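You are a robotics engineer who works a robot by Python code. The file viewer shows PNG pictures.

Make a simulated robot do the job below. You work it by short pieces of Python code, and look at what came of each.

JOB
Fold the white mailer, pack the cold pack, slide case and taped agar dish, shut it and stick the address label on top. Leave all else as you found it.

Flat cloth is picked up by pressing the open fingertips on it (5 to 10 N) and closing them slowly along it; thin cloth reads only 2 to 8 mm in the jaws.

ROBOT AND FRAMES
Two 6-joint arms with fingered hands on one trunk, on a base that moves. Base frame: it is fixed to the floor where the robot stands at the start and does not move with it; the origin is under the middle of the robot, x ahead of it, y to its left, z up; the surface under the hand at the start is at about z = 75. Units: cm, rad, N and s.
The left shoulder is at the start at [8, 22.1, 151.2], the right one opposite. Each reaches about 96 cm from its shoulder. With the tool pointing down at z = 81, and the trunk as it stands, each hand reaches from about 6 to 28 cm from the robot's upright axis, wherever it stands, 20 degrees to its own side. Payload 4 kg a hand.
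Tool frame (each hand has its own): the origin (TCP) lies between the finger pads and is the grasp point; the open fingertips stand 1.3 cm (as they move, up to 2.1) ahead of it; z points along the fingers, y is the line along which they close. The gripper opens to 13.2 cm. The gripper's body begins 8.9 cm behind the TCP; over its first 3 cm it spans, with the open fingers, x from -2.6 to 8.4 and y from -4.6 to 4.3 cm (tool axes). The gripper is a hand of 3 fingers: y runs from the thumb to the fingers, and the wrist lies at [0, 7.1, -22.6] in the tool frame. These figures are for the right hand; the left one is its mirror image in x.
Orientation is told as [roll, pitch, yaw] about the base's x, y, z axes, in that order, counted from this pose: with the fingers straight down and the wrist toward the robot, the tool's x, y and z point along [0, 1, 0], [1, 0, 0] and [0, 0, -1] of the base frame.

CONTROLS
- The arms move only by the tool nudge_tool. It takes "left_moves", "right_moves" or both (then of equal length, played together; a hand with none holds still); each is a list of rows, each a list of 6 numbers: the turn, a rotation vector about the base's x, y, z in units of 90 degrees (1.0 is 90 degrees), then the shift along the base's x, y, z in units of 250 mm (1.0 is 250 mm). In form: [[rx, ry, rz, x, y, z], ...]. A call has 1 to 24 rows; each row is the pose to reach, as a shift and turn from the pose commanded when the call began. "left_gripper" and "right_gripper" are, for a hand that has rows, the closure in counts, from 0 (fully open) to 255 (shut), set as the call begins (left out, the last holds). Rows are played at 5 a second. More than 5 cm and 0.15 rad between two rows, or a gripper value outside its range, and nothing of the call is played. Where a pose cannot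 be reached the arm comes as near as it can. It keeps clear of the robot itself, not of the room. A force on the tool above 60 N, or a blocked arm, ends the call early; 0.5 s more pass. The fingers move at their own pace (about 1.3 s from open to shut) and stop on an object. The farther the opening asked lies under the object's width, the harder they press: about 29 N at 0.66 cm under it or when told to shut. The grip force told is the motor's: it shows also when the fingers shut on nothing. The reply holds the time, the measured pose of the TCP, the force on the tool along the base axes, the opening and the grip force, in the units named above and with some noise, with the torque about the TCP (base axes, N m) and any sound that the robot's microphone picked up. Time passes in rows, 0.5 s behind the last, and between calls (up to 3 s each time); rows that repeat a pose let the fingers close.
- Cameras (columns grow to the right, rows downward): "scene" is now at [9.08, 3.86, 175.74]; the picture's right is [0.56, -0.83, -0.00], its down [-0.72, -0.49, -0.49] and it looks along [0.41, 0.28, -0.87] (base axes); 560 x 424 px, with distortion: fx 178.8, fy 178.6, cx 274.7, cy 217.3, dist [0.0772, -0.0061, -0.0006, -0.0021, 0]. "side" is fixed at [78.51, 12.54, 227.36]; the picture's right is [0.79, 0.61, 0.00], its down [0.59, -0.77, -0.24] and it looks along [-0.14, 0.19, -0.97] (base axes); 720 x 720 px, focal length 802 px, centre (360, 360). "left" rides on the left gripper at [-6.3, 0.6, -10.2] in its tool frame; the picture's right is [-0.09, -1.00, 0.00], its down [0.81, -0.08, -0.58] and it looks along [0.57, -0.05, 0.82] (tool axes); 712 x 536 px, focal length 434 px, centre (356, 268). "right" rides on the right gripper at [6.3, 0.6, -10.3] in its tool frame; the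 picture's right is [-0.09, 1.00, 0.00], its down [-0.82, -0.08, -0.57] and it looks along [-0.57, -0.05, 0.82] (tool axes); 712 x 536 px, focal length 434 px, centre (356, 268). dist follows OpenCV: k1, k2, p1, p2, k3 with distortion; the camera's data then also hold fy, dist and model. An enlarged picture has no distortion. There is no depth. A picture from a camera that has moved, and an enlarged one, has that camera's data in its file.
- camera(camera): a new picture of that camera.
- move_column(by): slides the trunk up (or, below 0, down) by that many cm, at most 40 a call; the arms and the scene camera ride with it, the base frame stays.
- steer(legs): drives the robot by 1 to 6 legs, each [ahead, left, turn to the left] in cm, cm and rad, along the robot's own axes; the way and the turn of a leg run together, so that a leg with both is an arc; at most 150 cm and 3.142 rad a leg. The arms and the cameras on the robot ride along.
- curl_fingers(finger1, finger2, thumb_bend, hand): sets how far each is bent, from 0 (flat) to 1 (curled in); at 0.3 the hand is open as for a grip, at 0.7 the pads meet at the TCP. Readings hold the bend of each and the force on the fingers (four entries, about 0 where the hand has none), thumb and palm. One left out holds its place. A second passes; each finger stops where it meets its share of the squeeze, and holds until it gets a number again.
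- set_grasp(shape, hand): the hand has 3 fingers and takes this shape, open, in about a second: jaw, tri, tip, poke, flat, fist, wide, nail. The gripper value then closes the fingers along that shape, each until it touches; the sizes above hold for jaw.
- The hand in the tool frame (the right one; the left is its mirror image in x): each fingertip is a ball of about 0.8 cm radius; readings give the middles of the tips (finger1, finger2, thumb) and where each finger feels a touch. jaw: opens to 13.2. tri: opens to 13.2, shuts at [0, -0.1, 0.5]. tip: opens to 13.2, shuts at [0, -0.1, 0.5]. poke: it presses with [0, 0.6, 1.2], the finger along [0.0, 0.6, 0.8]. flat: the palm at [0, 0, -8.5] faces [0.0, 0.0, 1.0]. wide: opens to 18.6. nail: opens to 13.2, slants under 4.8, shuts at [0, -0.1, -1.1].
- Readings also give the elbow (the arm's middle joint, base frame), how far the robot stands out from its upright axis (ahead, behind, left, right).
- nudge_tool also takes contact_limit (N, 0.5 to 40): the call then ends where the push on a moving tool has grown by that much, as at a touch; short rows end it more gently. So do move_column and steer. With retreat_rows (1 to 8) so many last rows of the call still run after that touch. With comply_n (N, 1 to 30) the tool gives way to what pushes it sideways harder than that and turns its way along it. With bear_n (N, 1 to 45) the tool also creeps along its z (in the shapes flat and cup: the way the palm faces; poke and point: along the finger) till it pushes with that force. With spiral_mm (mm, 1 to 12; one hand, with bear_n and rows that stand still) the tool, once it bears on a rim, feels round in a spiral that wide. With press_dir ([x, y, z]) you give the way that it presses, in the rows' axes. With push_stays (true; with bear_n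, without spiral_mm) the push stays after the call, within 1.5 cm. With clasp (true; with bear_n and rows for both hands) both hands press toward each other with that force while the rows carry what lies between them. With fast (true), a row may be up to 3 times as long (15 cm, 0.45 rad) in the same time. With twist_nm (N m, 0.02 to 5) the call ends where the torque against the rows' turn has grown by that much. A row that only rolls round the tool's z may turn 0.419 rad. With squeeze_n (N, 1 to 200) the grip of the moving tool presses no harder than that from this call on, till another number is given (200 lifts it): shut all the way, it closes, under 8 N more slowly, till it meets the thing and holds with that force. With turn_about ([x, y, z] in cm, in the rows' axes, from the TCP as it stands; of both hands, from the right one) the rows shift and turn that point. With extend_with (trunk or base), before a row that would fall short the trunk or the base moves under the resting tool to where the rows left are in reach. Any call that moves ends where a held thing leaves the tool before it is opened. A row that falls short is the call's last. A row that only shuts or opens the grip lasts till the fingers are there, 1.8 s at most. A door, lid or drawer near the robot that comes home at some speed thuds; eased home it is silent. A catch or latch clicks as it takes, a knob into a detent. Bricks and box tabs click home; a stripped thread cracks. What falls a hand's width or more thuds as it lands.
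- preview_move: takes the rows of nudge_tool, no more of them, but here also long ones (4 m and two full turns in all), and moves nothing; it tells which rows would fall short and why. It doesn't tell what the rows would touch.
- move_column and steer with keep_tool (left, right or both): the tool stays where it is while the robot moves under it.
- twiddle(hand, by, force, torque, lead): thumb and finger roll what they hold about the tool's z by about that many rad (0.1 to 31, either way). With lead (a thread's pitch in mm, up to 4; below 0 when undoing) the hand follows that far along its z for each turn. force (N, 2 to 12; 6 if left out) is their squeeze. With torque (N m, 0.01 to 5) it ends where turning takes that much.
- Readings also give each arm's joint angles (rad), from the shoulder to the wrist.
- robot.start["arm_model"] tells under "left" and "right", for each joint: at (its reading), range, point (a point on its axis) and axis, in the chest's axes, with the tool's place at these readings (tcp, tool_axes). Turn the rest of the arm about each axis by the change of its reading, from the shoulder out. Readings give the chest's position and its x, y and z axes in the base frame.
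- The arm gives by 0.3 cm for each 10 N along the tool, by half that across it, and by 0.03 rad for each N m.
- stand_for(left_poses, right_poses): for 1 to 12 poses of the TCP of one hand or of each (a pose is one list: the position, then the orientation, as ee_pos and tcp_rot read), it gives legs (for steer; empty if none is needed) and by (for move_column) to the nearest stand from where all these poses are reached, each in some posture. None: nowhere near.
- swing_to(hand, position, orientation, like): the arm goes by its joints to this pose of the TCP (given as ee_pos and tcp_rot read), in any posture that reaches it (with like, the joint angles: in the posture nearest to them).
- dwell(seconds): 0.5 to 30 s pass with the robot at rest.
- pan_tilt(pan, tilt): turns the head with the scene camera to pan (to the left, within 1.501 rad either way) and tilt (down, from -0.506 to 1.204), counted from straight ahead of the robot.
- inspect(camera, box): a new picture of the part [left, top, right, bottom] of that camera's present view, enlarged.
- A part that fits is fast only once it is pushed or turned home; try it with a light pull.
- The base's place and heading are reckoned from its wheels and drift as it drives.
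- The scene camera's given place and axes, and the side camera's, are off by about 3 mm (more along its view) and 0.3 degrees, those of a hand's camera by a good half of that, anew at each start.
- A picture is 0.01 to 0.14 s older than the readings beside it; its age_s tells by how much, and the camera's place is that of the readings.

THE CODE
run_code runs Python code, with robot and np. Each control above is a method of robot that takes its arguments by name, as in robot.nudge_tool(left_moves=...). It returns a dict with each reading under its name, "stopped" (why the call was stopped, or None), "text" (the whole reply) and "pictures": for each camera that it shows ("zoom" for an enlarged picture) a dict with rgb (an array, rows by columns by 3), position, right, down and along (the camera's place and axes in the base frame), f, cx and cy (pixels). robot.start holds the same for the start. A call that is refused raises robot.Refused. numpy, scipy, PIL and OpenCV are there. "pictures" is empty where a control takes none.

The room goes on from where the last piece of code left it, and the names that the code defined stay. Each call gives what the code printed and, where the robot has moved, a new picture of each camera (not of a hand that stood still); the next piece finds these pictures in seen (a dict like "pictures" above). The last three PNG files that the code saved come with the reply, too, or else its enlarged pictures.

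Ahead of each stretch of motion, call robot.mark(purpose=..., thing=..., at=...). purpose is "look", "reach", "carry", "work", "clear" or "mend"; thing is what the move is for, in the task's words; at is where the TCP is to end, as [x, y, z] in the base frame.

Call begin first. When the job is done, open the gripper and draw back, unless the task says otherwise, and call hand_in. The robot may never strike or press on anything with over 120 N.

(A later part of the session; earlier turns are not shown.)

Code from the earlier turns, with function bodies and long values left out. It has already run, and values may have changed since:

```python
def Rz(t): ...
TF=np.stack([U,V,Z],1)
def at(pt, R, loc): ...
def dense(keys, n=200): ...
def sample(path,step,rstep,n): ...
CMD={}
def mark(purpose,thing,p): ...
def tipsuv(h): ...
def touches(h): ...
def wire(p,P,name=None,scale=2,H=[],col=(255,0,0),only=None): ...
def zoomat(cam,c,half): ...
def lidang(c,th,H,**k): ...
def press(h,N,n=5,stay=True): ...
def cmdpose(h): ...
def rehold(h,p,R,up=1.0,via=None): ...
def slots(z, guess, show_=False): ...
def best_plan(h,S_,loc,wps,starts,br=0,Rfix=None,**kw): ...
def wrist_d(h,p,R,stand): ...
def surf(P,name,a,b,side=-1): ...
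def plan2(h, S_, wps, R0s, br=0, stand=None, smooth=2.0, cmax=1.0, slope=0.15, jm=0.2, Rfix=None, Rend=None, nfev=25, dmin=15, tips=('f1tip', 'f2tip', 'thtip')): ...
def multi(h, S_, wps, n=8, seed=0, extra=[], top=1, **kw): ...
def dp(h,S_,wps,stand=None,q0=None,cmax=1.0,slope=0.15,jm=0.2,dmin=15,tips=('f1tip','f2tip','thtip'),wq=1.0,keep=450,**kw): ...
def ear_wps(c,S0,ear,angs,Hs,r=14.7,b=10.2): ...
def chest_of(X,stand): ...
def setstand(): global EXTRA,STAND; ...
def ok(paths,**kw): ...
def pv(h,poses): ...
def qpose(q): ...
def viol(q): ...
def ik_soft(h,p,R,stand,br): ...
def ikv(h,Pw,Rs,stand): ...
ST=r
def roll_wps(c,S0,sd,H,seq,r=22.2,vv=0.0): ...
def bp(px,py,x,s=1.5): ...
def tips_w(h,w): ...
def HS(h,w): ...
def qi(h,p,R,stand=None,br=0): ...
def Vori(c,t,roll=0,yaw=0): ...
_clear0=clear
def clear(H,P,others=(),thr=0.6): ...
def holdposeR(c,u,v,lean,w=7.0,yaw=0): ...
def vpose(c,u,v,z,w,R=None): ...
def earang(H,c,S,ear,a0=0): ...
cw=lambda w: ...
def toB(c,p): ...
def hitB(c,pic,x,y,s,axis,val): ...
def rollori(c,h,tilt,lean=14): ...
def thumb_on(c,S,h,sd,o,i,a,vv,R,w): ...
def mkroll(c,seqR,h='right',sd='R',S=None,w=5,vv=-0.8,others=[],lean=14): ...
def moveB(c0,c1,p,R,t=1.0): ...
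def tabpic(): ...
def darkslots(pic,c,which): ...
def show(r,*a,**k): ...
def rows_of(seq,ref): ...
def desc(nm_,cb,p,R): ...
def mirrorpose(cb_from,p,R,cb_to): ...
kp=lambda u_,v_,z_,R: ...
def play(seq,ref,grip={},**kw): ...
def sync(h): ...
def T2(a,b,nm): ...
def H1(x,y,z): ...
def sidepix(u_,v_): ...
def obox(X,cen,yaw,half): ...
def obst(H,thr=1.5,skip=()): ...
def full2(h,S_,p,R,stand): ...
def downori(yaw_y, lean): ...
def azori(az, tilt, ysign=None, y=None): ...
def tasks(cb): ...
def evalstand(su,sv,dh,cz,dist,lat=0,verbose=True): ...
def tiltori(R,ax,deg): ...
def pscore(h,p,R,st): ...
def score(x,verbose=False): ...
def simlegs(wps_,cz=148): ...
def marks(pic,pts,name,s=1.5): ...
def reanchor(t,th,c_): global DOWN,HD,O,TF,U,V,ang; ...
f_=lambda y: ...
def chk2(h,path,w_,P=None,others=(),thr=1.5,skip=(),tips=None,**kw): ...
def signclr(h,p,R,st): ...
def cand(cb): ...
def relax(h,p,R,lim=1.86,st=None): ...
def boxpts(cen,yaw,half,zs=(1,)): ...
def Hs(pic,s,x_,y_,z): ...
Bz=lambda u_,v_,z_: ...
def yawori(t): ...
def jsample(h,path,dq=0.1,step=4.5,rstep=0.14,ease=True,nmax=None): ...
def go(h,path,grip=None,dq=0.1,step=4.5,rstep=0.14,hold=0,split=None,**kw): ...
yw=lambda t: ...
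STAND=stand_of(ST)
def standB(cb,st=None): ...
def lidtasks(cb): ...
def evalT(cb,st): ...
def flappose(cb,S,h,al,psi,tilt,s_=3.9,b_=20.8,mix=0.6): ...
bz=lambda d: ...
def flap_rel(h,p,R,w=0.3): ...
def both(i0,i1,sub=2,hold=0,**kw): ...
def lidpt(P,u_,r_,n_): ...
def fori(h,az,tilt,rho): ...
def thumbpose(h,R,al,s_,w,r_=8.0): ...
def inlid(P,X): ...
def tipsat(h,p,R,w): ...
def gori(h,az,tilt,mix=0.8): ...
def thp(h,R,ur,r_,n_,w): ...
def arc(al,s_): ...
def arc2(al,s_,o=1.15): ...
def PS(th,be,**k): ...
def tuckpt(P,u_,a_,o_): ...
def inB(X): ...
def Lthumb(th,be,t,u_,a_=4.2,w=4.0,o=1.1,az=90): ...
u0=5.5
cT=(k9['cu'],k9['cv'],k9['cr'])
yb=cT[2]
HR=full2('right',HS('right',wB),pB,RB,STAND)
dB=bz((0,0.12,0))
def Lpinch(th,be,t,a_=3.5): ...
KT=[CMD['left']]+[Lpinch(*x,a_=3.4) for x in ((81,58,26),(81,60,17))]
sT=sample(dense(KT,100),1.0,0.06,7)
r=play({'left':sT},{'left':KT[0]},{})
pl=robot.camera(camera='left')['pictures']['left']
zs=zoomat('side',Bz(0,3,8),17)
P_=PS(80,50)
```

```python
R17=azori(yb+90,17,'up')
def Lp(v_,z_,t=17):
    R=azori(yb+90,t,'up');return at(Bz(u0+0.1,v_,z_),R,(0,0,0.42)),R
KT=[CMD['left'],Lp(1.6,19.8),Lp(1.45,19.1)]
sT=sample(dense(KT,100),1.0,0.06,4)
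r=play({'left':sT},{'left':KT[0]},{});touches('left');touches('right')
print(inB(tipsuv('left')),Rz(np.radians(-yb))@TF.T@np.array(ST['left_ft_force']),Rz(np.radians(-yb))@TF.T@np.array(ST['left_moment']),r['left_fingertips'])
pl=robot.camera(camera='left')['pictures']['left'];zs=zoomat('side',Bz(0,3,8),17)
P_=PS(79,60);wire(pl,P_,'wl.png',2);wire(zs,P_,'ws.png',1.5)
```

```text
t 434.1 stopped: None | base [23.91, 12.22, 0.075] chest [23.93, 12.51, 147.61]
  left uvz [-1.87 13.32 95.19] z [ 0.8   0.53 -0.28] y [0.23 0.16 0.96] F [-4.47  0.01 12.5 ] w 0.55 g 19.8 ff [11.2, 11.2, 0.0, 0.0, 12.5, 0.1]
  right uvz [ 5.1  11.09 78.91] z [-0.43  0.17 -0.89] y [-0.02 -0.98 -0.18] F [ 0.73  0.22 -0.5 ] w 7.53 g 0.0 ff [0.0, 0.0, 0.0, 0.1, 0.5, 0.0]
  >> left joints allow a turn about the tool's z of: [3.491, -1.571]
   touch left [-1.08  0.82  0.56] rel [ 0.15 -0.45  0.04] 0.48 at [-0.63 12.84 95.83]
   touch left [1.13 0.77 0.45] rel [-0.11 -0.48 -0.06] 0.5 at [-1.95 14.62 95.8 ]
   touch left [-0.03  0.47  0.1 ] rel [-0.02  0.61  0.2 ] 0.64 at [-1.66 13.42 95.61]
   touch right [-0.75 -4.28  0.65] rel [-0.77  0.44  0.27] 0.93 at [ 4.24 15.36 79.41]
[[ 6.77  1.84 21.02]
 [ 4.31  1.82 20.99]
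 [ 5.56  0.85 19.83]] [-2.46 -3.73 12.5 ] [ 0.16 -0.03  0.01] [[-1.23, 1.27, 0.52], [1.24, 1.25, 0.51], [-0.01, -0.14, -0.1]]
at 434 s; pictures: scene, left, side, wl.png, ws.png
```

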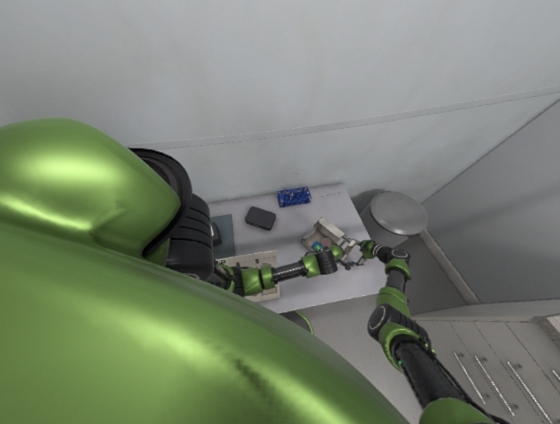

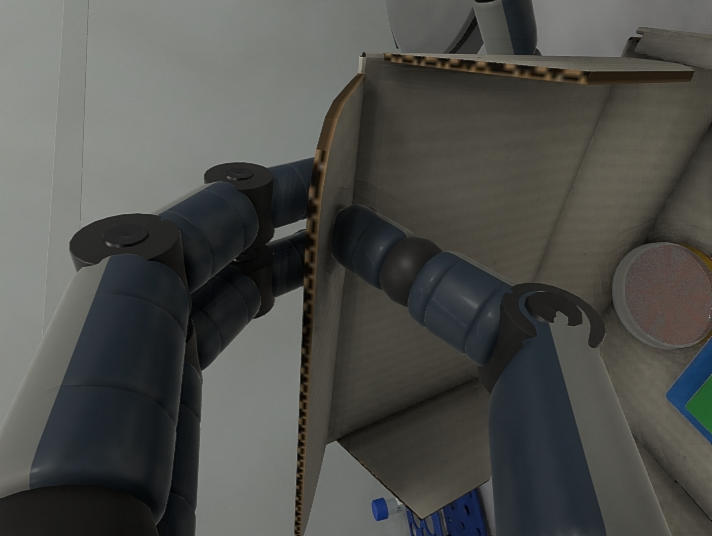

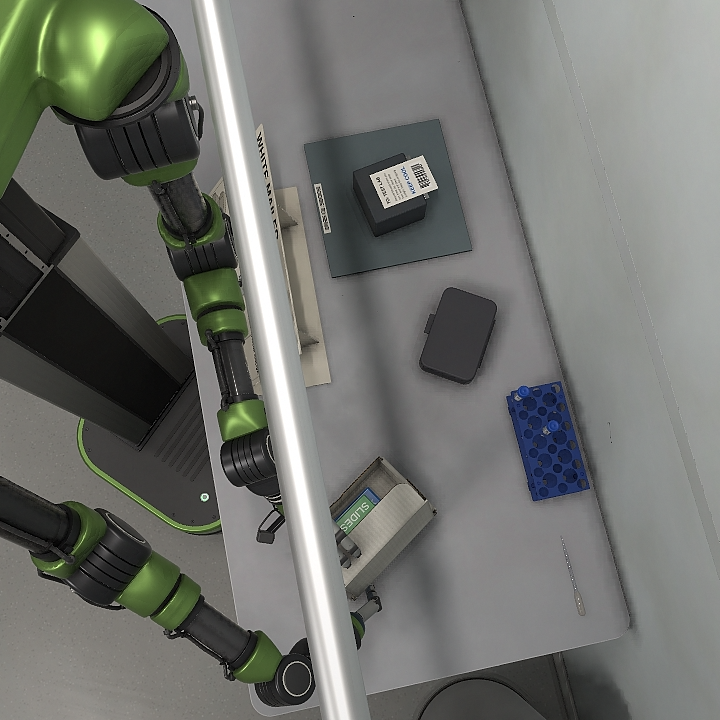

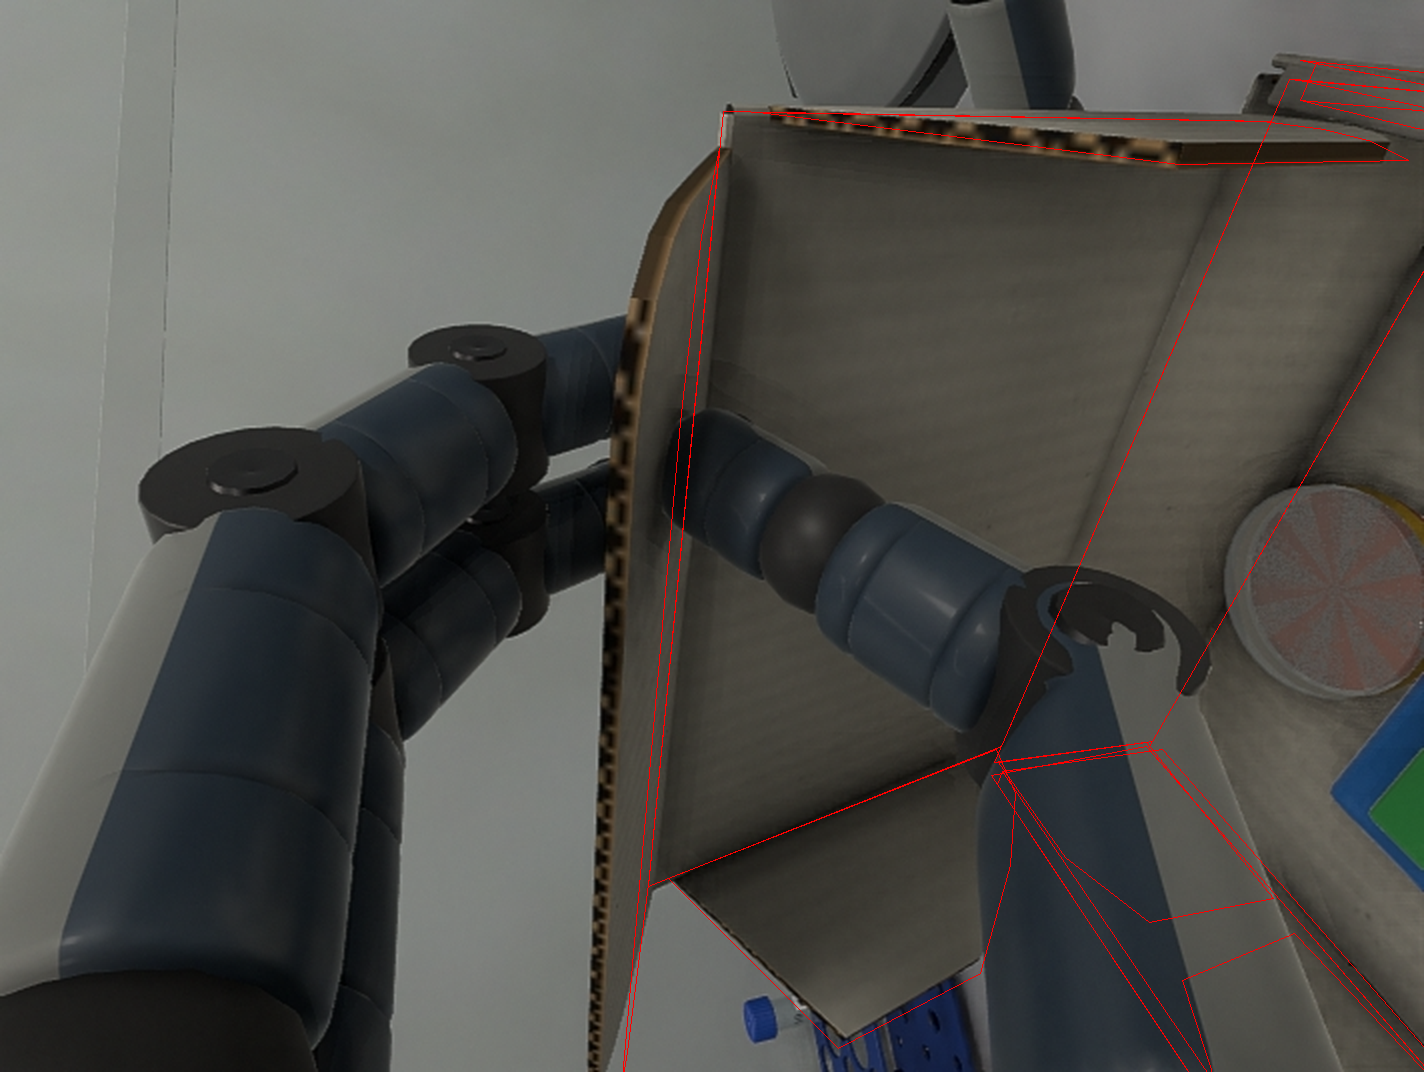

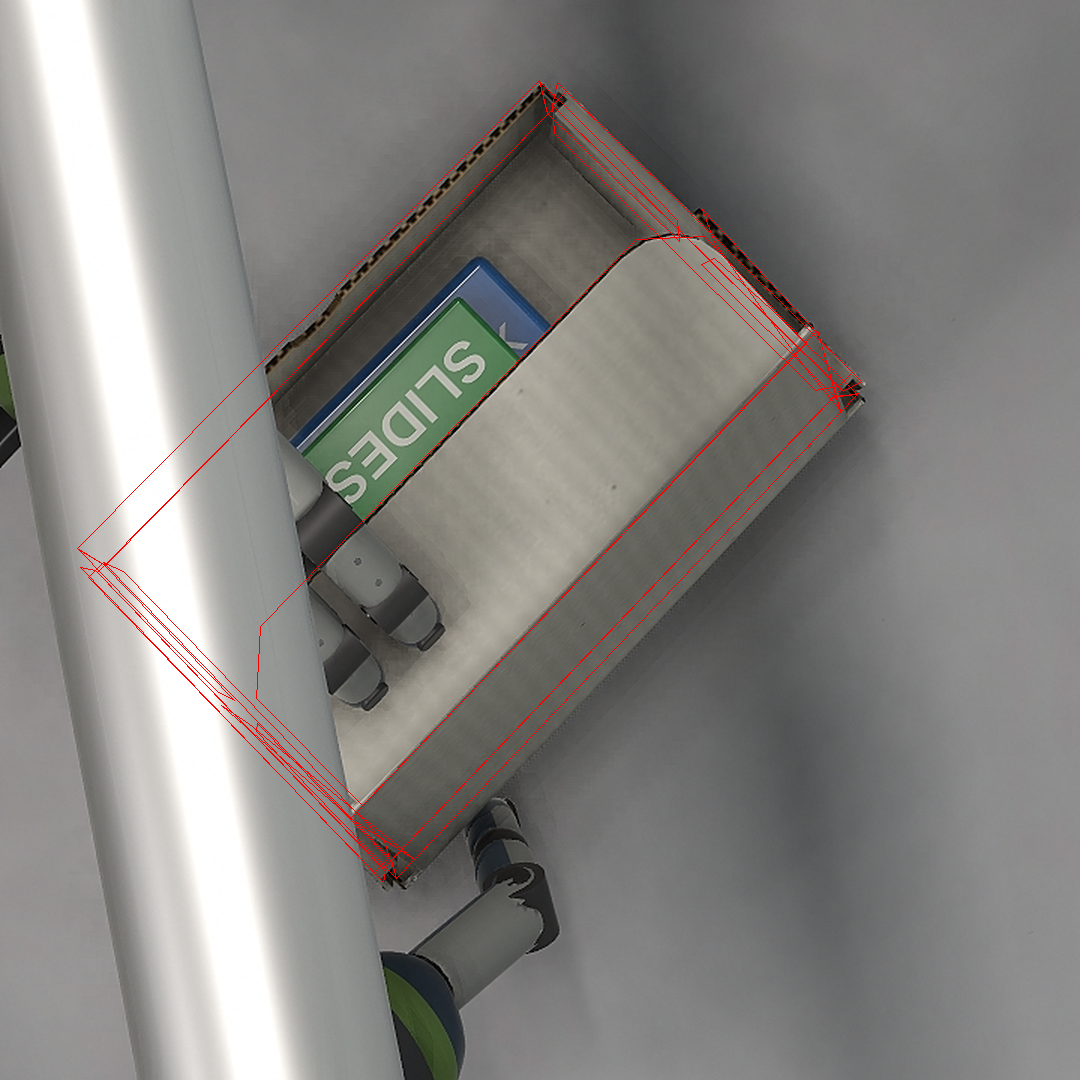

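```python
KT=[CMD['left'],Lp(0.95,18.3,16),Lp(0.5,17.35,15)]
sT=sample(dense(KT,100),1.0,0.06,5)
r=play({'left':sT},{'left':KT[0]},{'left':255},squeeze_n=9);touches('left');touches('right')
print(inB(tipsuv('left')),Rz(np.radians(-yb))@TF.T@np.array(ST['left_ft_force']),Rz(np.radians(-yb))@TF.T@np.array(ST['left_moment']),r['left_fingertips'])
pl=robot.camera(camera='left')['pictures']['left'];zs=zoomat('side',Bz(0,3,8),17);pr=robot.camera(camera='right')['pictures']['right']
P_=PS(75,88);wire(pl,P_,'wl.png',2);wire(zs,P_,'ws.png',1.5);wire(pr,P_,'wr.png',1.5)
```

```text
t 435.9 stopped: None | base [23.91, 12.22, 0.075] chest [23.97, 12.48, 147.62]
  left uvz [-2.55 12.9  93.16] z [ 0.81  0.53 -0.25] y [0.21 0.14 0.97] F [-2.41 -0.87  9.1 ] w 0.66 g 9.2 ff [7.4, 7.4, 0.0, 0.0, 5.4, 0.0]
  right uvz [ 5.11 11.08 78.9 ] z [-0.43  0.17 -0.89] y [-0.02 -0.98 -0.18] F [-0.47 -0.53 -0.6 ] w 7.44 g 0.0 ff [0.0, 0.0, 0.0, 0.0, 0.1, 0.0]
  >> left joints allow a turn about the tool's z of: [3.491, -1.396]
   touch left [-1.04  0.84  0.72] rel [ 0.14 -0.55  0.17] 0.59 at [-1.23 12.53 93.8 ]
   touch left [1.25 0.87 0.84] rel [ 0.05 -0.48  0.26] 0.55 at [-2.38 14.51 93.79]
   touch left [ 0.05  0.1  -0.13] rel [ 0.01  0.57 -0.35] 0.67 at [-2.67 12.88 93.29]
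[[ 6.71  1.06 19.12]
 [ 4.33  1.07 19.07]
 [ 5.49  0.27 17.4 ]] [-0.6  -2.49  9.1 ] [ 0.21 -0.   -0.01] [[-1.18, 1.39, 0.55], [1.2, 1.35, 0.58], [0.04, -0.47, 0.22]]
at 436 s; pictures: scene, left, side, wl.png, ws.png, wr.png
```

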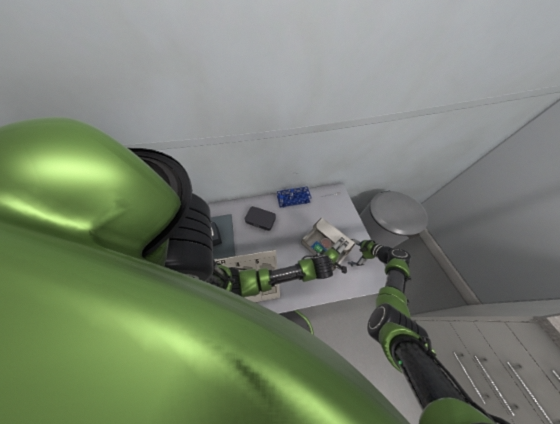

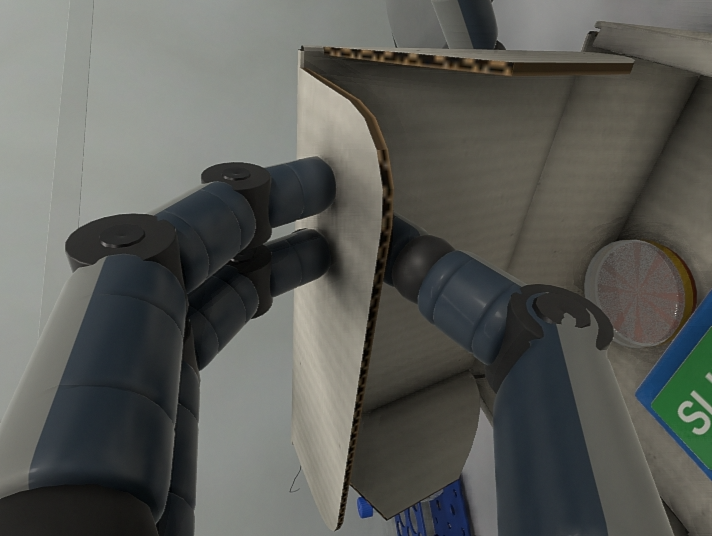

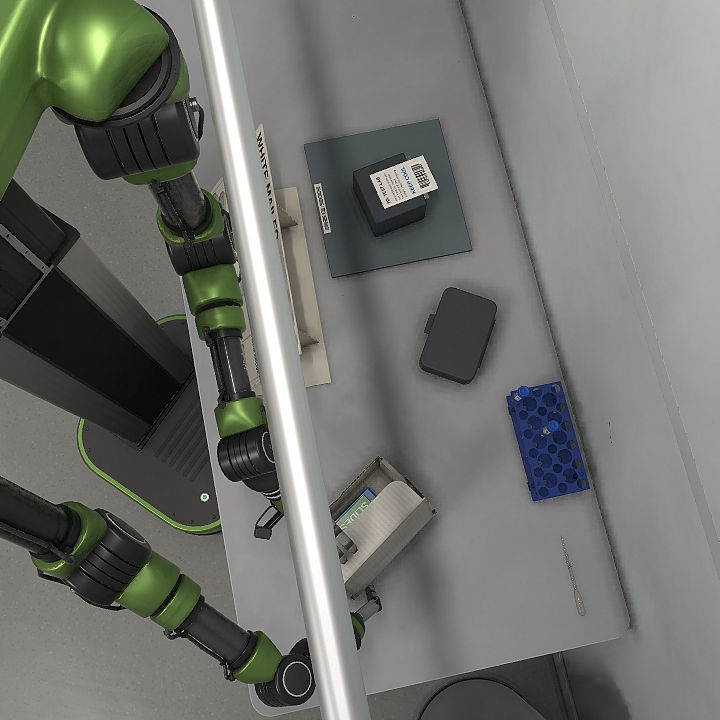

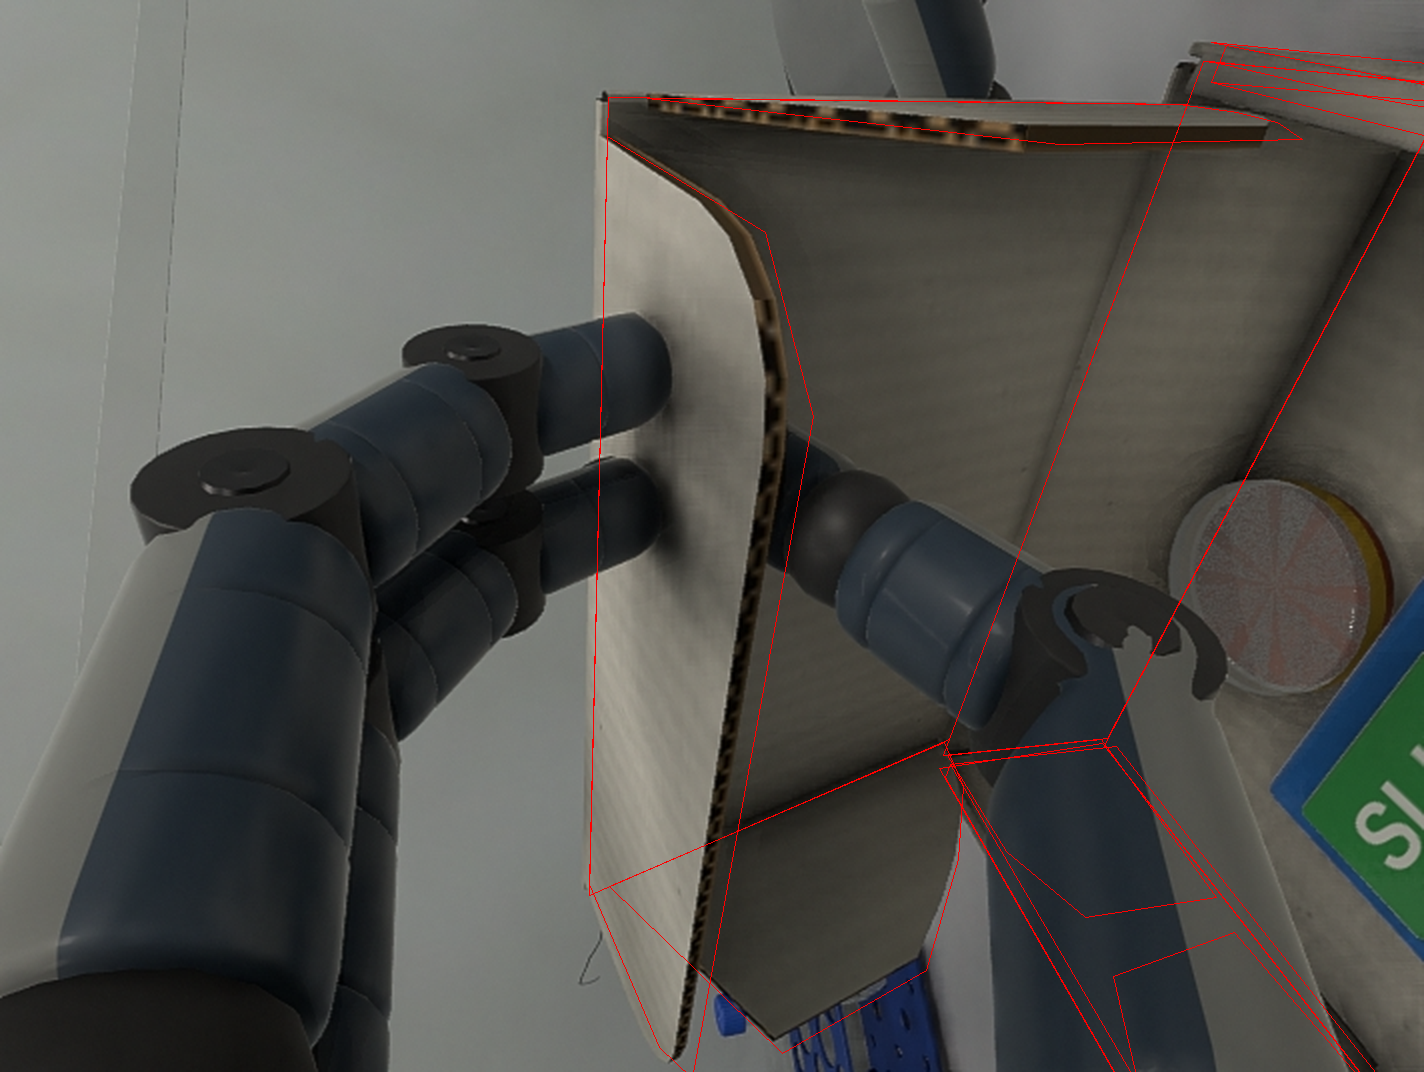

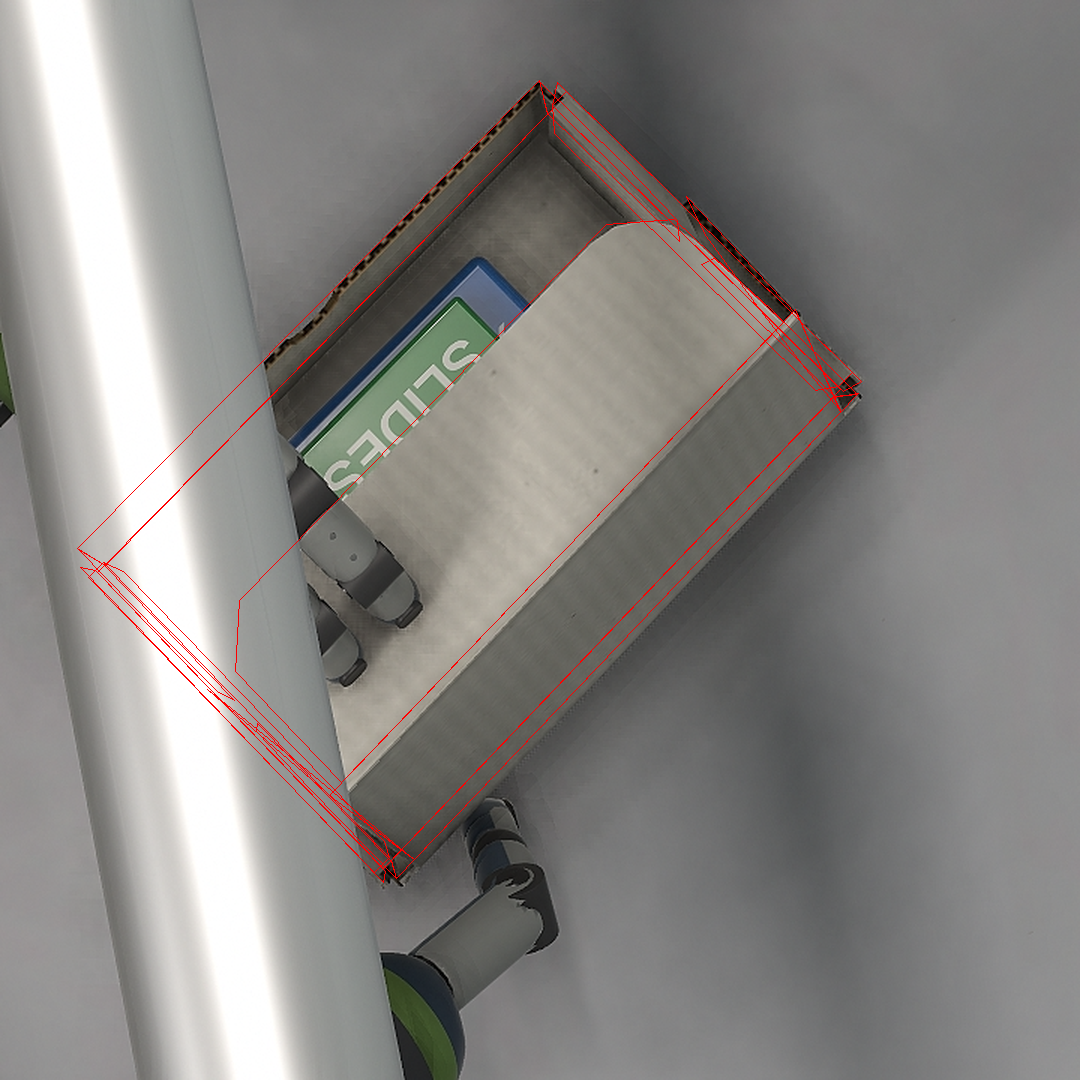

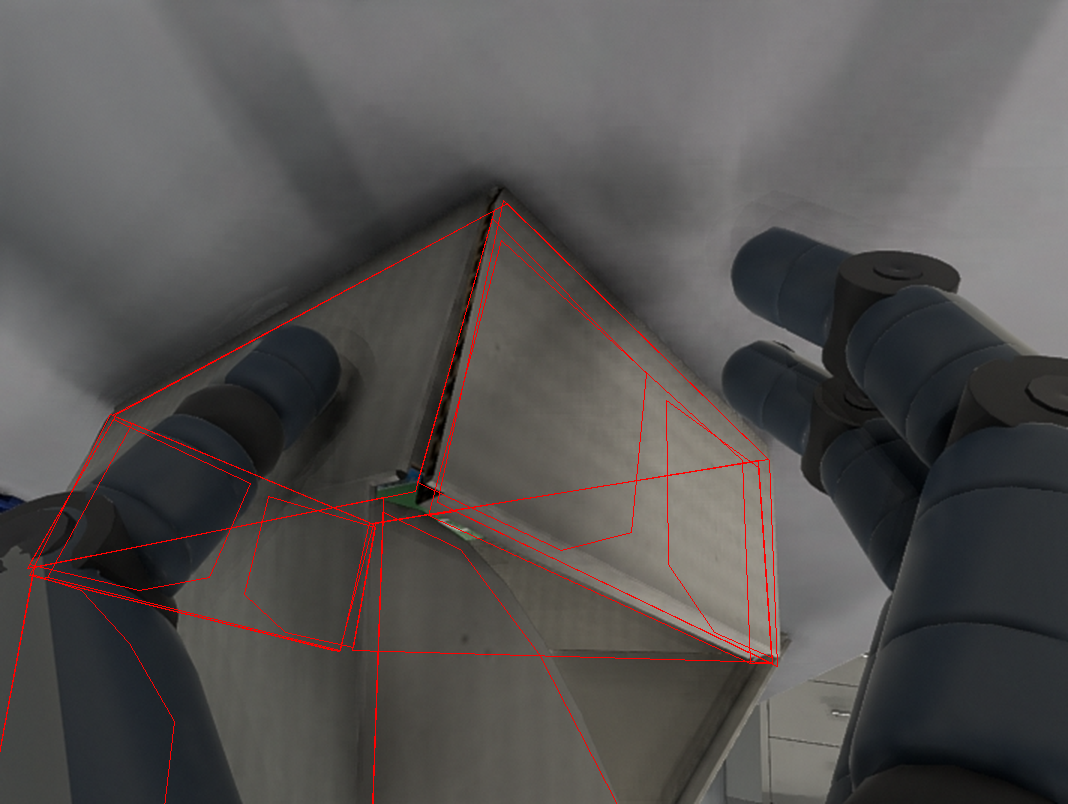

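```python
cT=(cT[0]+dB[0],cT[1]+dB[1],cT[2]);dB=np.zeros(3);PT=PS(86,44)
w=4.0
def Lth(v_,z_,t,w=4.0,u_=None):
    R=azori(yb+90,t,'up');return at(Bz(u0 if u_ is None else u_,v_,z_),R,tips_w('left',w)[2]),R
p,R=CMD['left'];print(inB(tipsat('left',p,R,w)))
KU=[CMD['left'],Lth(-0.1,16.4,19),Lth(-0.6,19.5,28),Lth(-0.7,22.8,38),Lth(0.5,25.2,46),Lth(2.3,25.2,48)]
for p,R in KU: print(inB(tipsat('left',p,R,w))[[0,2]].ravel(),qi('left',p,R),'sign %.1f'%signclr('left',p,R,STAND))
pathU=dense(KU)
for th,be in ((86,44),(84,50),(88,38)):
    chk2('left',pathU[45:],w,PS(th,be),others=[HR],thr=1.2,skip=('dish',),step=0.6,rstep=0.05)
print(inB(tuckpt(PT,0,5.8,0)),inB(tuckpt(PT,0,0,0)))
sU=jsample('left',pathU,0.05,1.6,0.09);print(len(sU),ok({'left':pathU}))
```

```text
[[ 6.77  1.17 20.09]
 [ 4.43  1.17 20.09]
 [ 5.6  -0.37 14.55]]
[ 6.77  1.17 20.09  5.6  -0.37 14.55] q [-0.73 -0.12  1.67 -0.34 -1.03  0.63] m 0.90 D 54 wd 33 sign 8.4
[ 6.67  1.82 21.82  5.5  -0.1  16.4 ] q [-0.71 -0.1   1.74 -0.27 -1.17  0.55] m 0.83 D 52 wd 35 sign 8.5
[ 6.67  2.14 24.55  5.5  -0.6  19.5 ] q [-0.67 -0.04  1.84 -0.17 -1.46  0.46] m 0.54 D 50 wd 37 sign 8.3
[ 6.67  2.88 27.3   5.5  -0.7  22.8 ] q [-0.63  0.08  1.88 -0.09 -1.77  0.41] m 0.24 D 48 wd 40 sign 7.9
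[ 6.67  4.67 29.16  5.5   0.5  25.2 ] q [-0.59  0.21  1.83 -0.03 -1.98  0.38] m 0.03 D 50 wd 44 sign 7.8
[ 6.67  6.61 29.01  5.5   2.3  25.2 ] q [-0.57  0.27  1.75 -0.01 -1.99  0.37] m 0.02 D 52 wd 46 sign 7.8
left n 17 margin 0.02 Dmax 51.9 maxdq 0.06 {'f1-tuck': (-0.1, 0), 'f1tip-tuck': (-0.7, 0), 'f2-tuck': (-0.1, 0), 'f2tip-tuck': (-0.7, 0)}
left n 17 margin 0.02 Dmax 51.9 maxdq 0.06 {'f1-tuck': (0.7, 0), 'f1tip-tuck': (0.4, 0), 'f2-tuck': (0.7, 0), 'f2tip-tuck': (0.4, 0), 'thtip-tuck': (0.6, 7)}
left n 17 margin 0.02 Dmax 51.9 maxdq 0.06 {'f1-tuck': (0.5, 0), 'f1tip-tuck': (-0.2, 1), 'f2-tuck': (0.5, 0), 'f2tip-tuck': (-0.2, 1), 'thtip-tuck': (0.5, 16)}
[[-0.    1.8  23.24]] [[ 0.    6.11 19.36]]
12 True
at 436 s; pictures: scene, side
```

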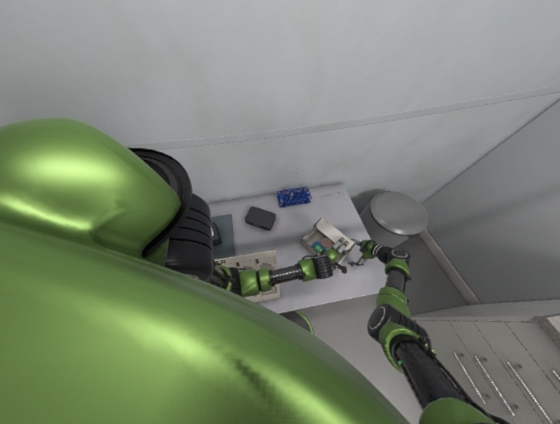

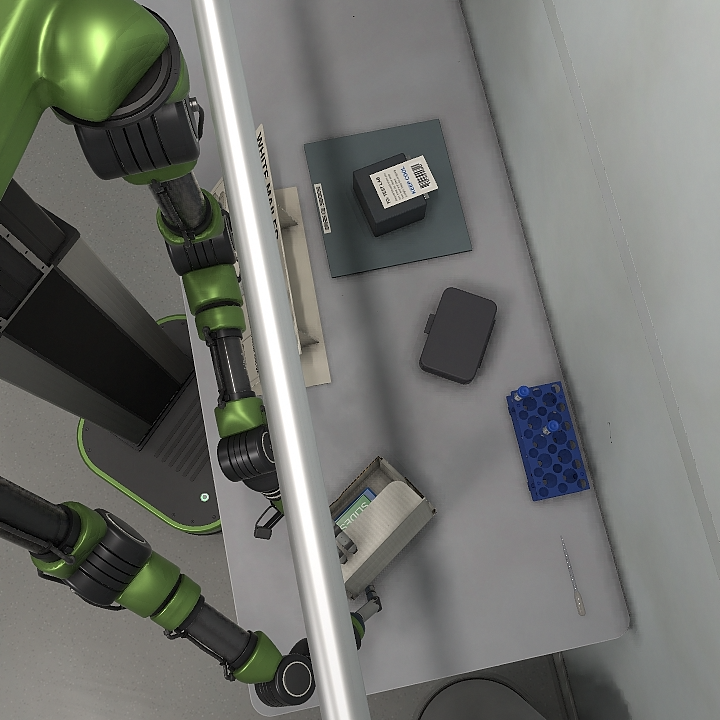

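```python
mark('reach','white mailer tuck flap',KU[-1][0])
zt=[inB(tipsat('left',p,R,w))[2][2] for p,R in sU];j=int(np.argmin(np.abs(np.array(zt)-19.8)));print(zt,j)
r=play({'left':sU[:j+1]},{'left':KU[0]},{'left':cw(w)},squeeze_n=200);touches('left');touches('right')
print(inB(tipsuv('left')))
pl=robot.camera(camera='left')['pictures']['left'];zs=zoomat('side',Bz(0,3,8),17)
P_=PS(86,44);wire(pl,P_,'wl.png',2);wire(zs,P_,'ws.png',1.5)
```

```text
[np.float64(15.152437369175729), np.float64(16.382109192471432), np.float64(17.575302208062396), np.float64(18.987144355007203), np.float64(20.51729288050136), np.float64(21.838058658785485), np.float64(22.977865822522105), np.float64(24.07522424729693), np.float64(24.913153370898172), np.float64(25.21150977561659), np.float64(25.220258740763896), np.float64(25.200000000000003)] 4
t 437.5 stopped: None | base [23.91, 12.22, 0.075] chest [24.13, 12.41, 147.45]
  left uvz [-2.37 13.2  98.52] z [ 0.72  0.47 -0.52] y [0.43 0.29 0.86] F [0.52 0.31 0.6 ] w 4.18 g 0.0 ff [0.0, 0.1, 0.0, 0.1, 0.0, 0.1]
  right uvz [ 5.07 11.03 78.81] z [-0.43  0.17 -0.89] y [-0.02 -0.98 -0.17] F [0.16 0.27 0.3 ] w 7.44 g 0.0 ff [0.0, 0.1, 0.0, 0.0, 0.0, 0.0]
  >> left joints allow a turn about the tool's z of: [3.665, -2.269]
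[[ 6.48  2.31 25.49]
 [ 4.16  2.31 25.52]
 [ 5.46 -0.79 20.58]]
at 438 s; pictures: scene, left, side, wl.png, ws.png
```

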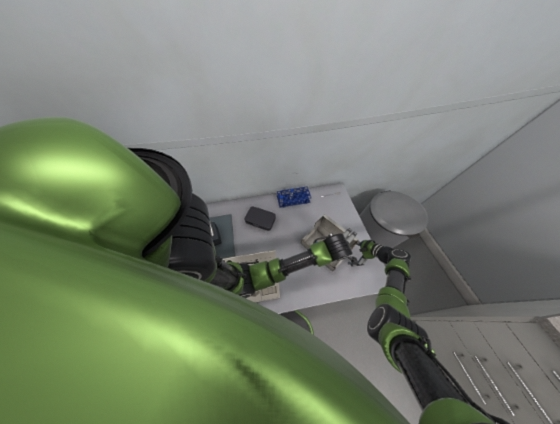

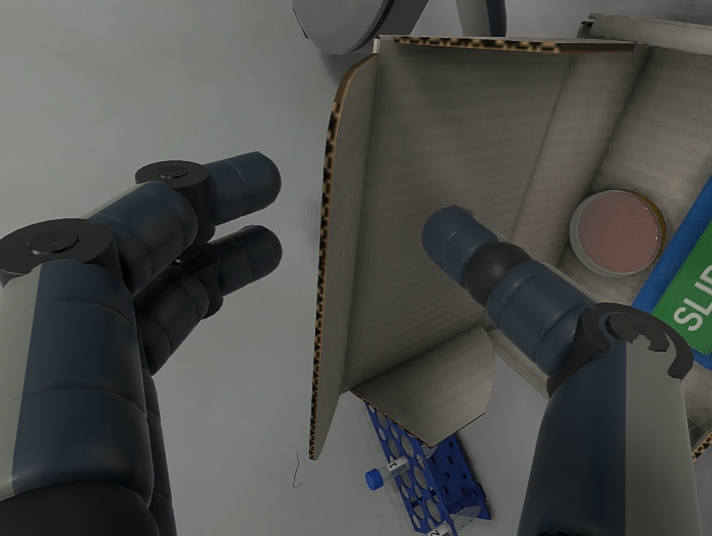

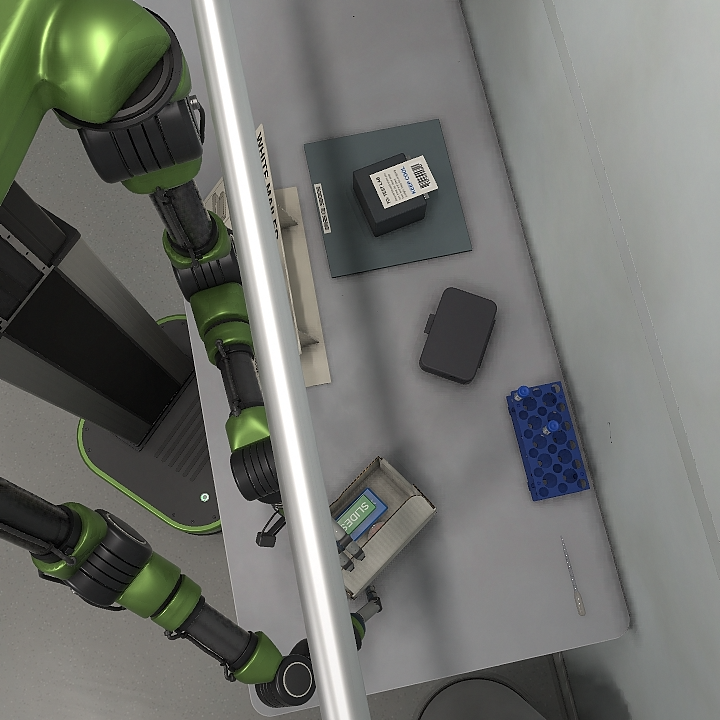

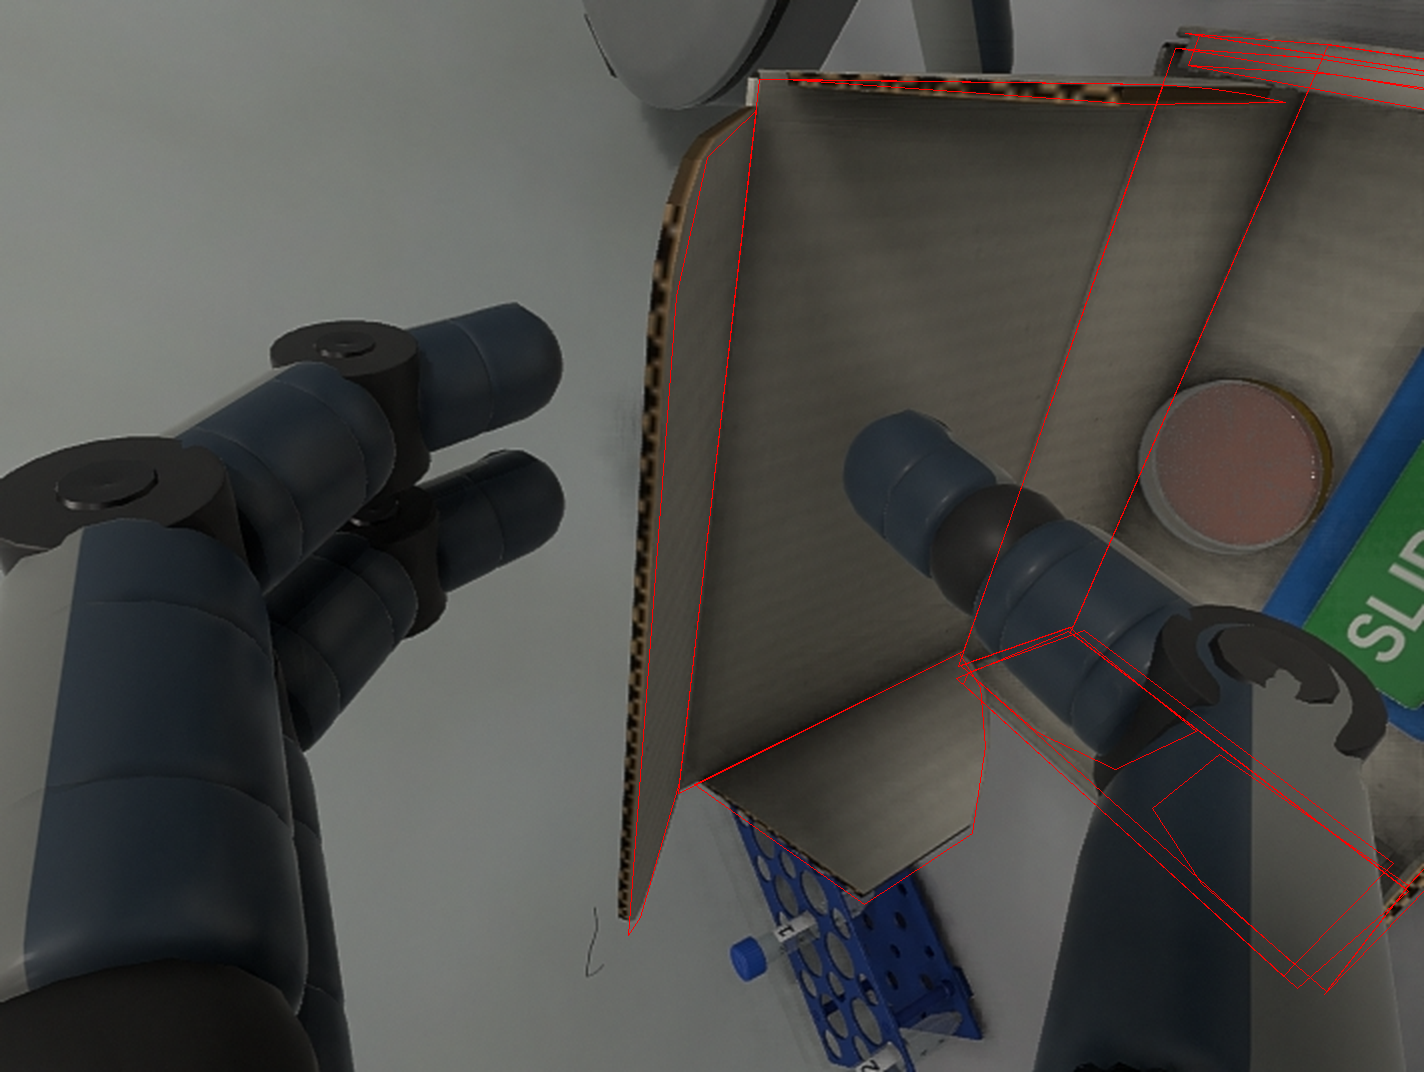

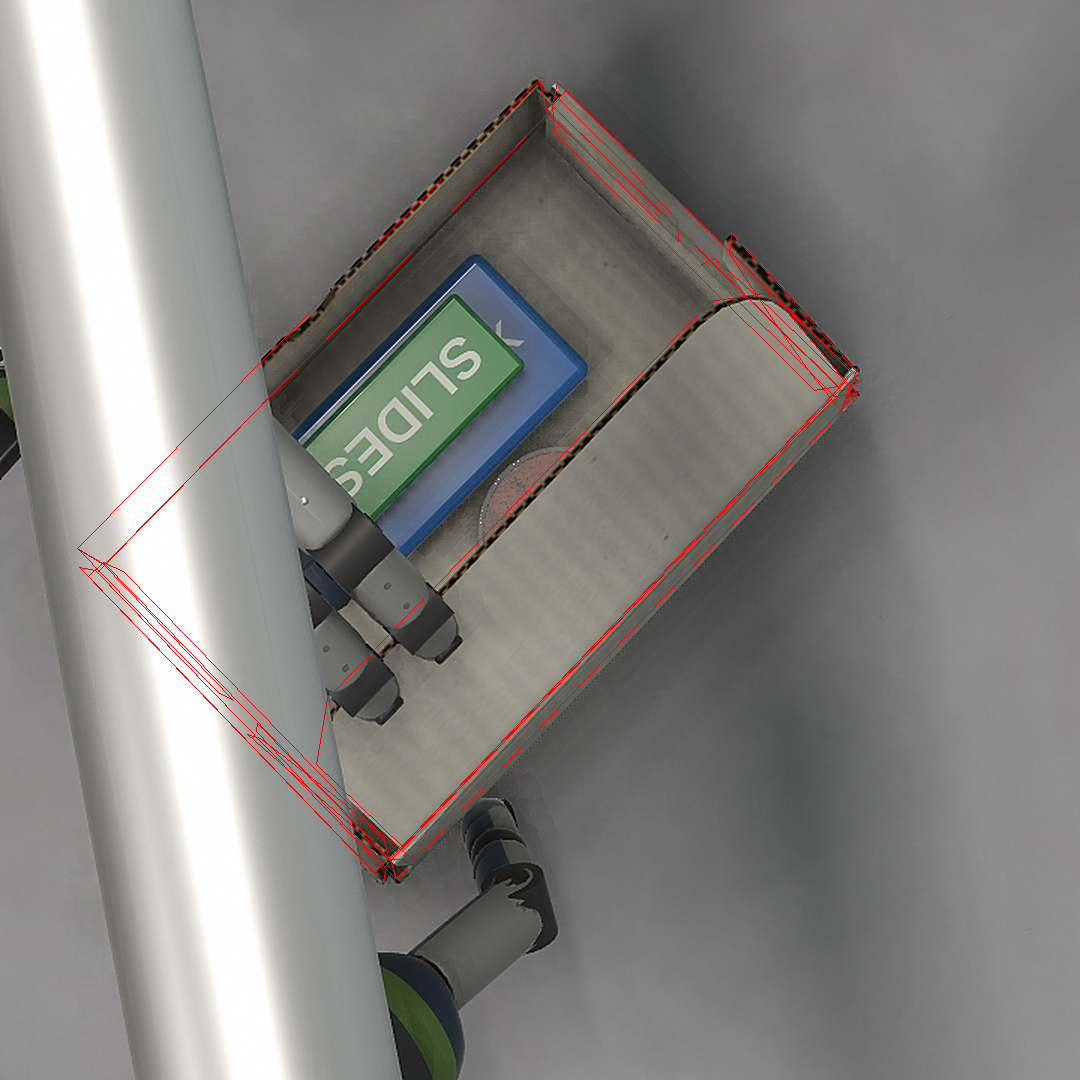

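```python
NAIL=np.array([0,-0.25,0.97])
def Lnail(th,be,t,a_=4.2,w=4.0,**k):
    P=PS(th,be,**k);R=azori(yb+90,t,'up');Rt_=TF.T@R;c=np.array(tips_w('left',w)[2]);nrm=P['tuck'][0][:3,2]
    off=max((Rt_@NAIL)@nrm,0.75);extra=off-(Rt_@NAIL)@nrm
    return at(tuckpt(P,u0,a_,0.125+extra),R,c+NAIL),R
KV=[CMD['left'],Lth(-0.55,23.0,38),Lth(0.7,25.1,45),Lth(2.5,25.15,47),Lth(3.1,24.3,48)]
KW=[KV[-1],Lth(0.95,22.3,49),Lth(-0.55,19.95,50),Lnail(68,85,50),Lnail(58,88,50)]
for p,R in KV+KW[1:]: print(inB(tipsat('left',p,R,w))[[0,2]].ravel(),qi('left',p,R),'sign %.1f'%signclr('left',p,R,STAND))
for (p,R),s in zip(KW[2:],((76,76),(68,85),(58,88))): print(_clear0(full2('left',HS('left',w),p,R,STAND),PS(*s),[HR],1.0))
sV=jsample('left',dense(KV),0.05,1.6,0.09);sW=jsample('left',dense(KW),0.04,1.2,0.09);print(len(sV),len(sW))
r=play({'left':sV},{'left':KV[0]},{});touches('left');print(inB(tipsuv('left')))
pl=robot.camera(camera='left')['pictures']['left'];wire(pl,PS(86.3,42.5),'wl.png',1.5)
```

```text
[ 6.67  2.3  25.42  5.5  -0.7  20.52] q [-0.66 -0.01  1.86 -0.14 -1.56  0.44] m 0.45 D 49 wd 38 sign 8.2
[ 6.67  3.03 27.5   5.5  -0.55 23.  ] q [-0.63  0.08  1.88 -0.09 -1.77  0.41] m 0.23 D 48 wd 40 sign 7.9
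[ 6.67  4.8  29.13  5.5   0.7  25.1 ] q [-0.59  0.2   1.83 -0.03 -1.95  0.38] m 0.05 D 50 wd 44 sign 7.8
[ 6.67  6.74 29.03  5.5   2.5  25.15] q [-0.57  0.27  1.75 -0.02 -1.97  0.37] m 0.03 D 52 wd 46 sign 7.8
[ 6.67  7.41 28.11  5.5   3.1  24.3 ] q [-0.56  0.29  1.7  -0.01 -1.96  0.36] m 0.05 D 53 wd 47 sign 7.8
[ 6.67  5.32 26.03  5.5   0.95 22.3 ] q [-0.58  0.23  1.72 -0.   -1.94  0.38] m 0.07 D 52 wd 45 sign 7.7
[ 6.67  3.89 23.61  5.5  -0.55 19.95] q [-0.59  0.19  1.71  0.   -1.91  0.39] m 0.10 D 53 wd 44 sign 7.7
[ 6.67  2.09 21.9   5.5  -2.34 18.24] q [-0.6   0.14  1.73  0.   -1.87  0.4 ] m 0.14 D 52 wd 43 sign 7.7
[ 6.67  0.43 19.99  5.5  -4.01 16.33] q [-0.62  0.09  1.73  0.   -1.83  0.42] m 0.18 D 52 wd 41 sign 7.8
{'th-tuck': 0.4, 'thtip-tuck': 0.0}
{'th-tuck': 0.8, 'thtip-tuck': 0.2}
{'th-tuck': 0.9, 'thtip-tuck': 0.2}
8 10
t 439.6 stopped: None | base [23.91, 12.22, 0.075] chest [24.18, 12.39, 147.45]
  left uvz [  1.47  15.61 102.03] z [ 0.56  0.37 -0.75] y [0.62 0.41 0.67] F [ 0.14 -0.01 -0.4 ] w 4.15 g 0.1 ff [0.0, 0.1, 0.0, 0.0, 0.0, 0.1]
  right uvz [ 5.07 11.02 78.8 ] z [-0.43  0.17 -0.89] y [-0.02 -0.98 -0.18] F [-0.19 -0.55 -0.3 ] w 7.44 g 0.0 ff [0.1, 0.0, 0.1, 0.1, 0.0, 0.1]
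  >> left joints allow a turn about the tool's z of: [3.316, -2.618]
[[ 6.66  7.31 28.24]
 [ 4.28  7.32 28.29]
 [ 5.54  3.   24.55]]
at 440 s; pictures: scene, left, side, wl.png
```

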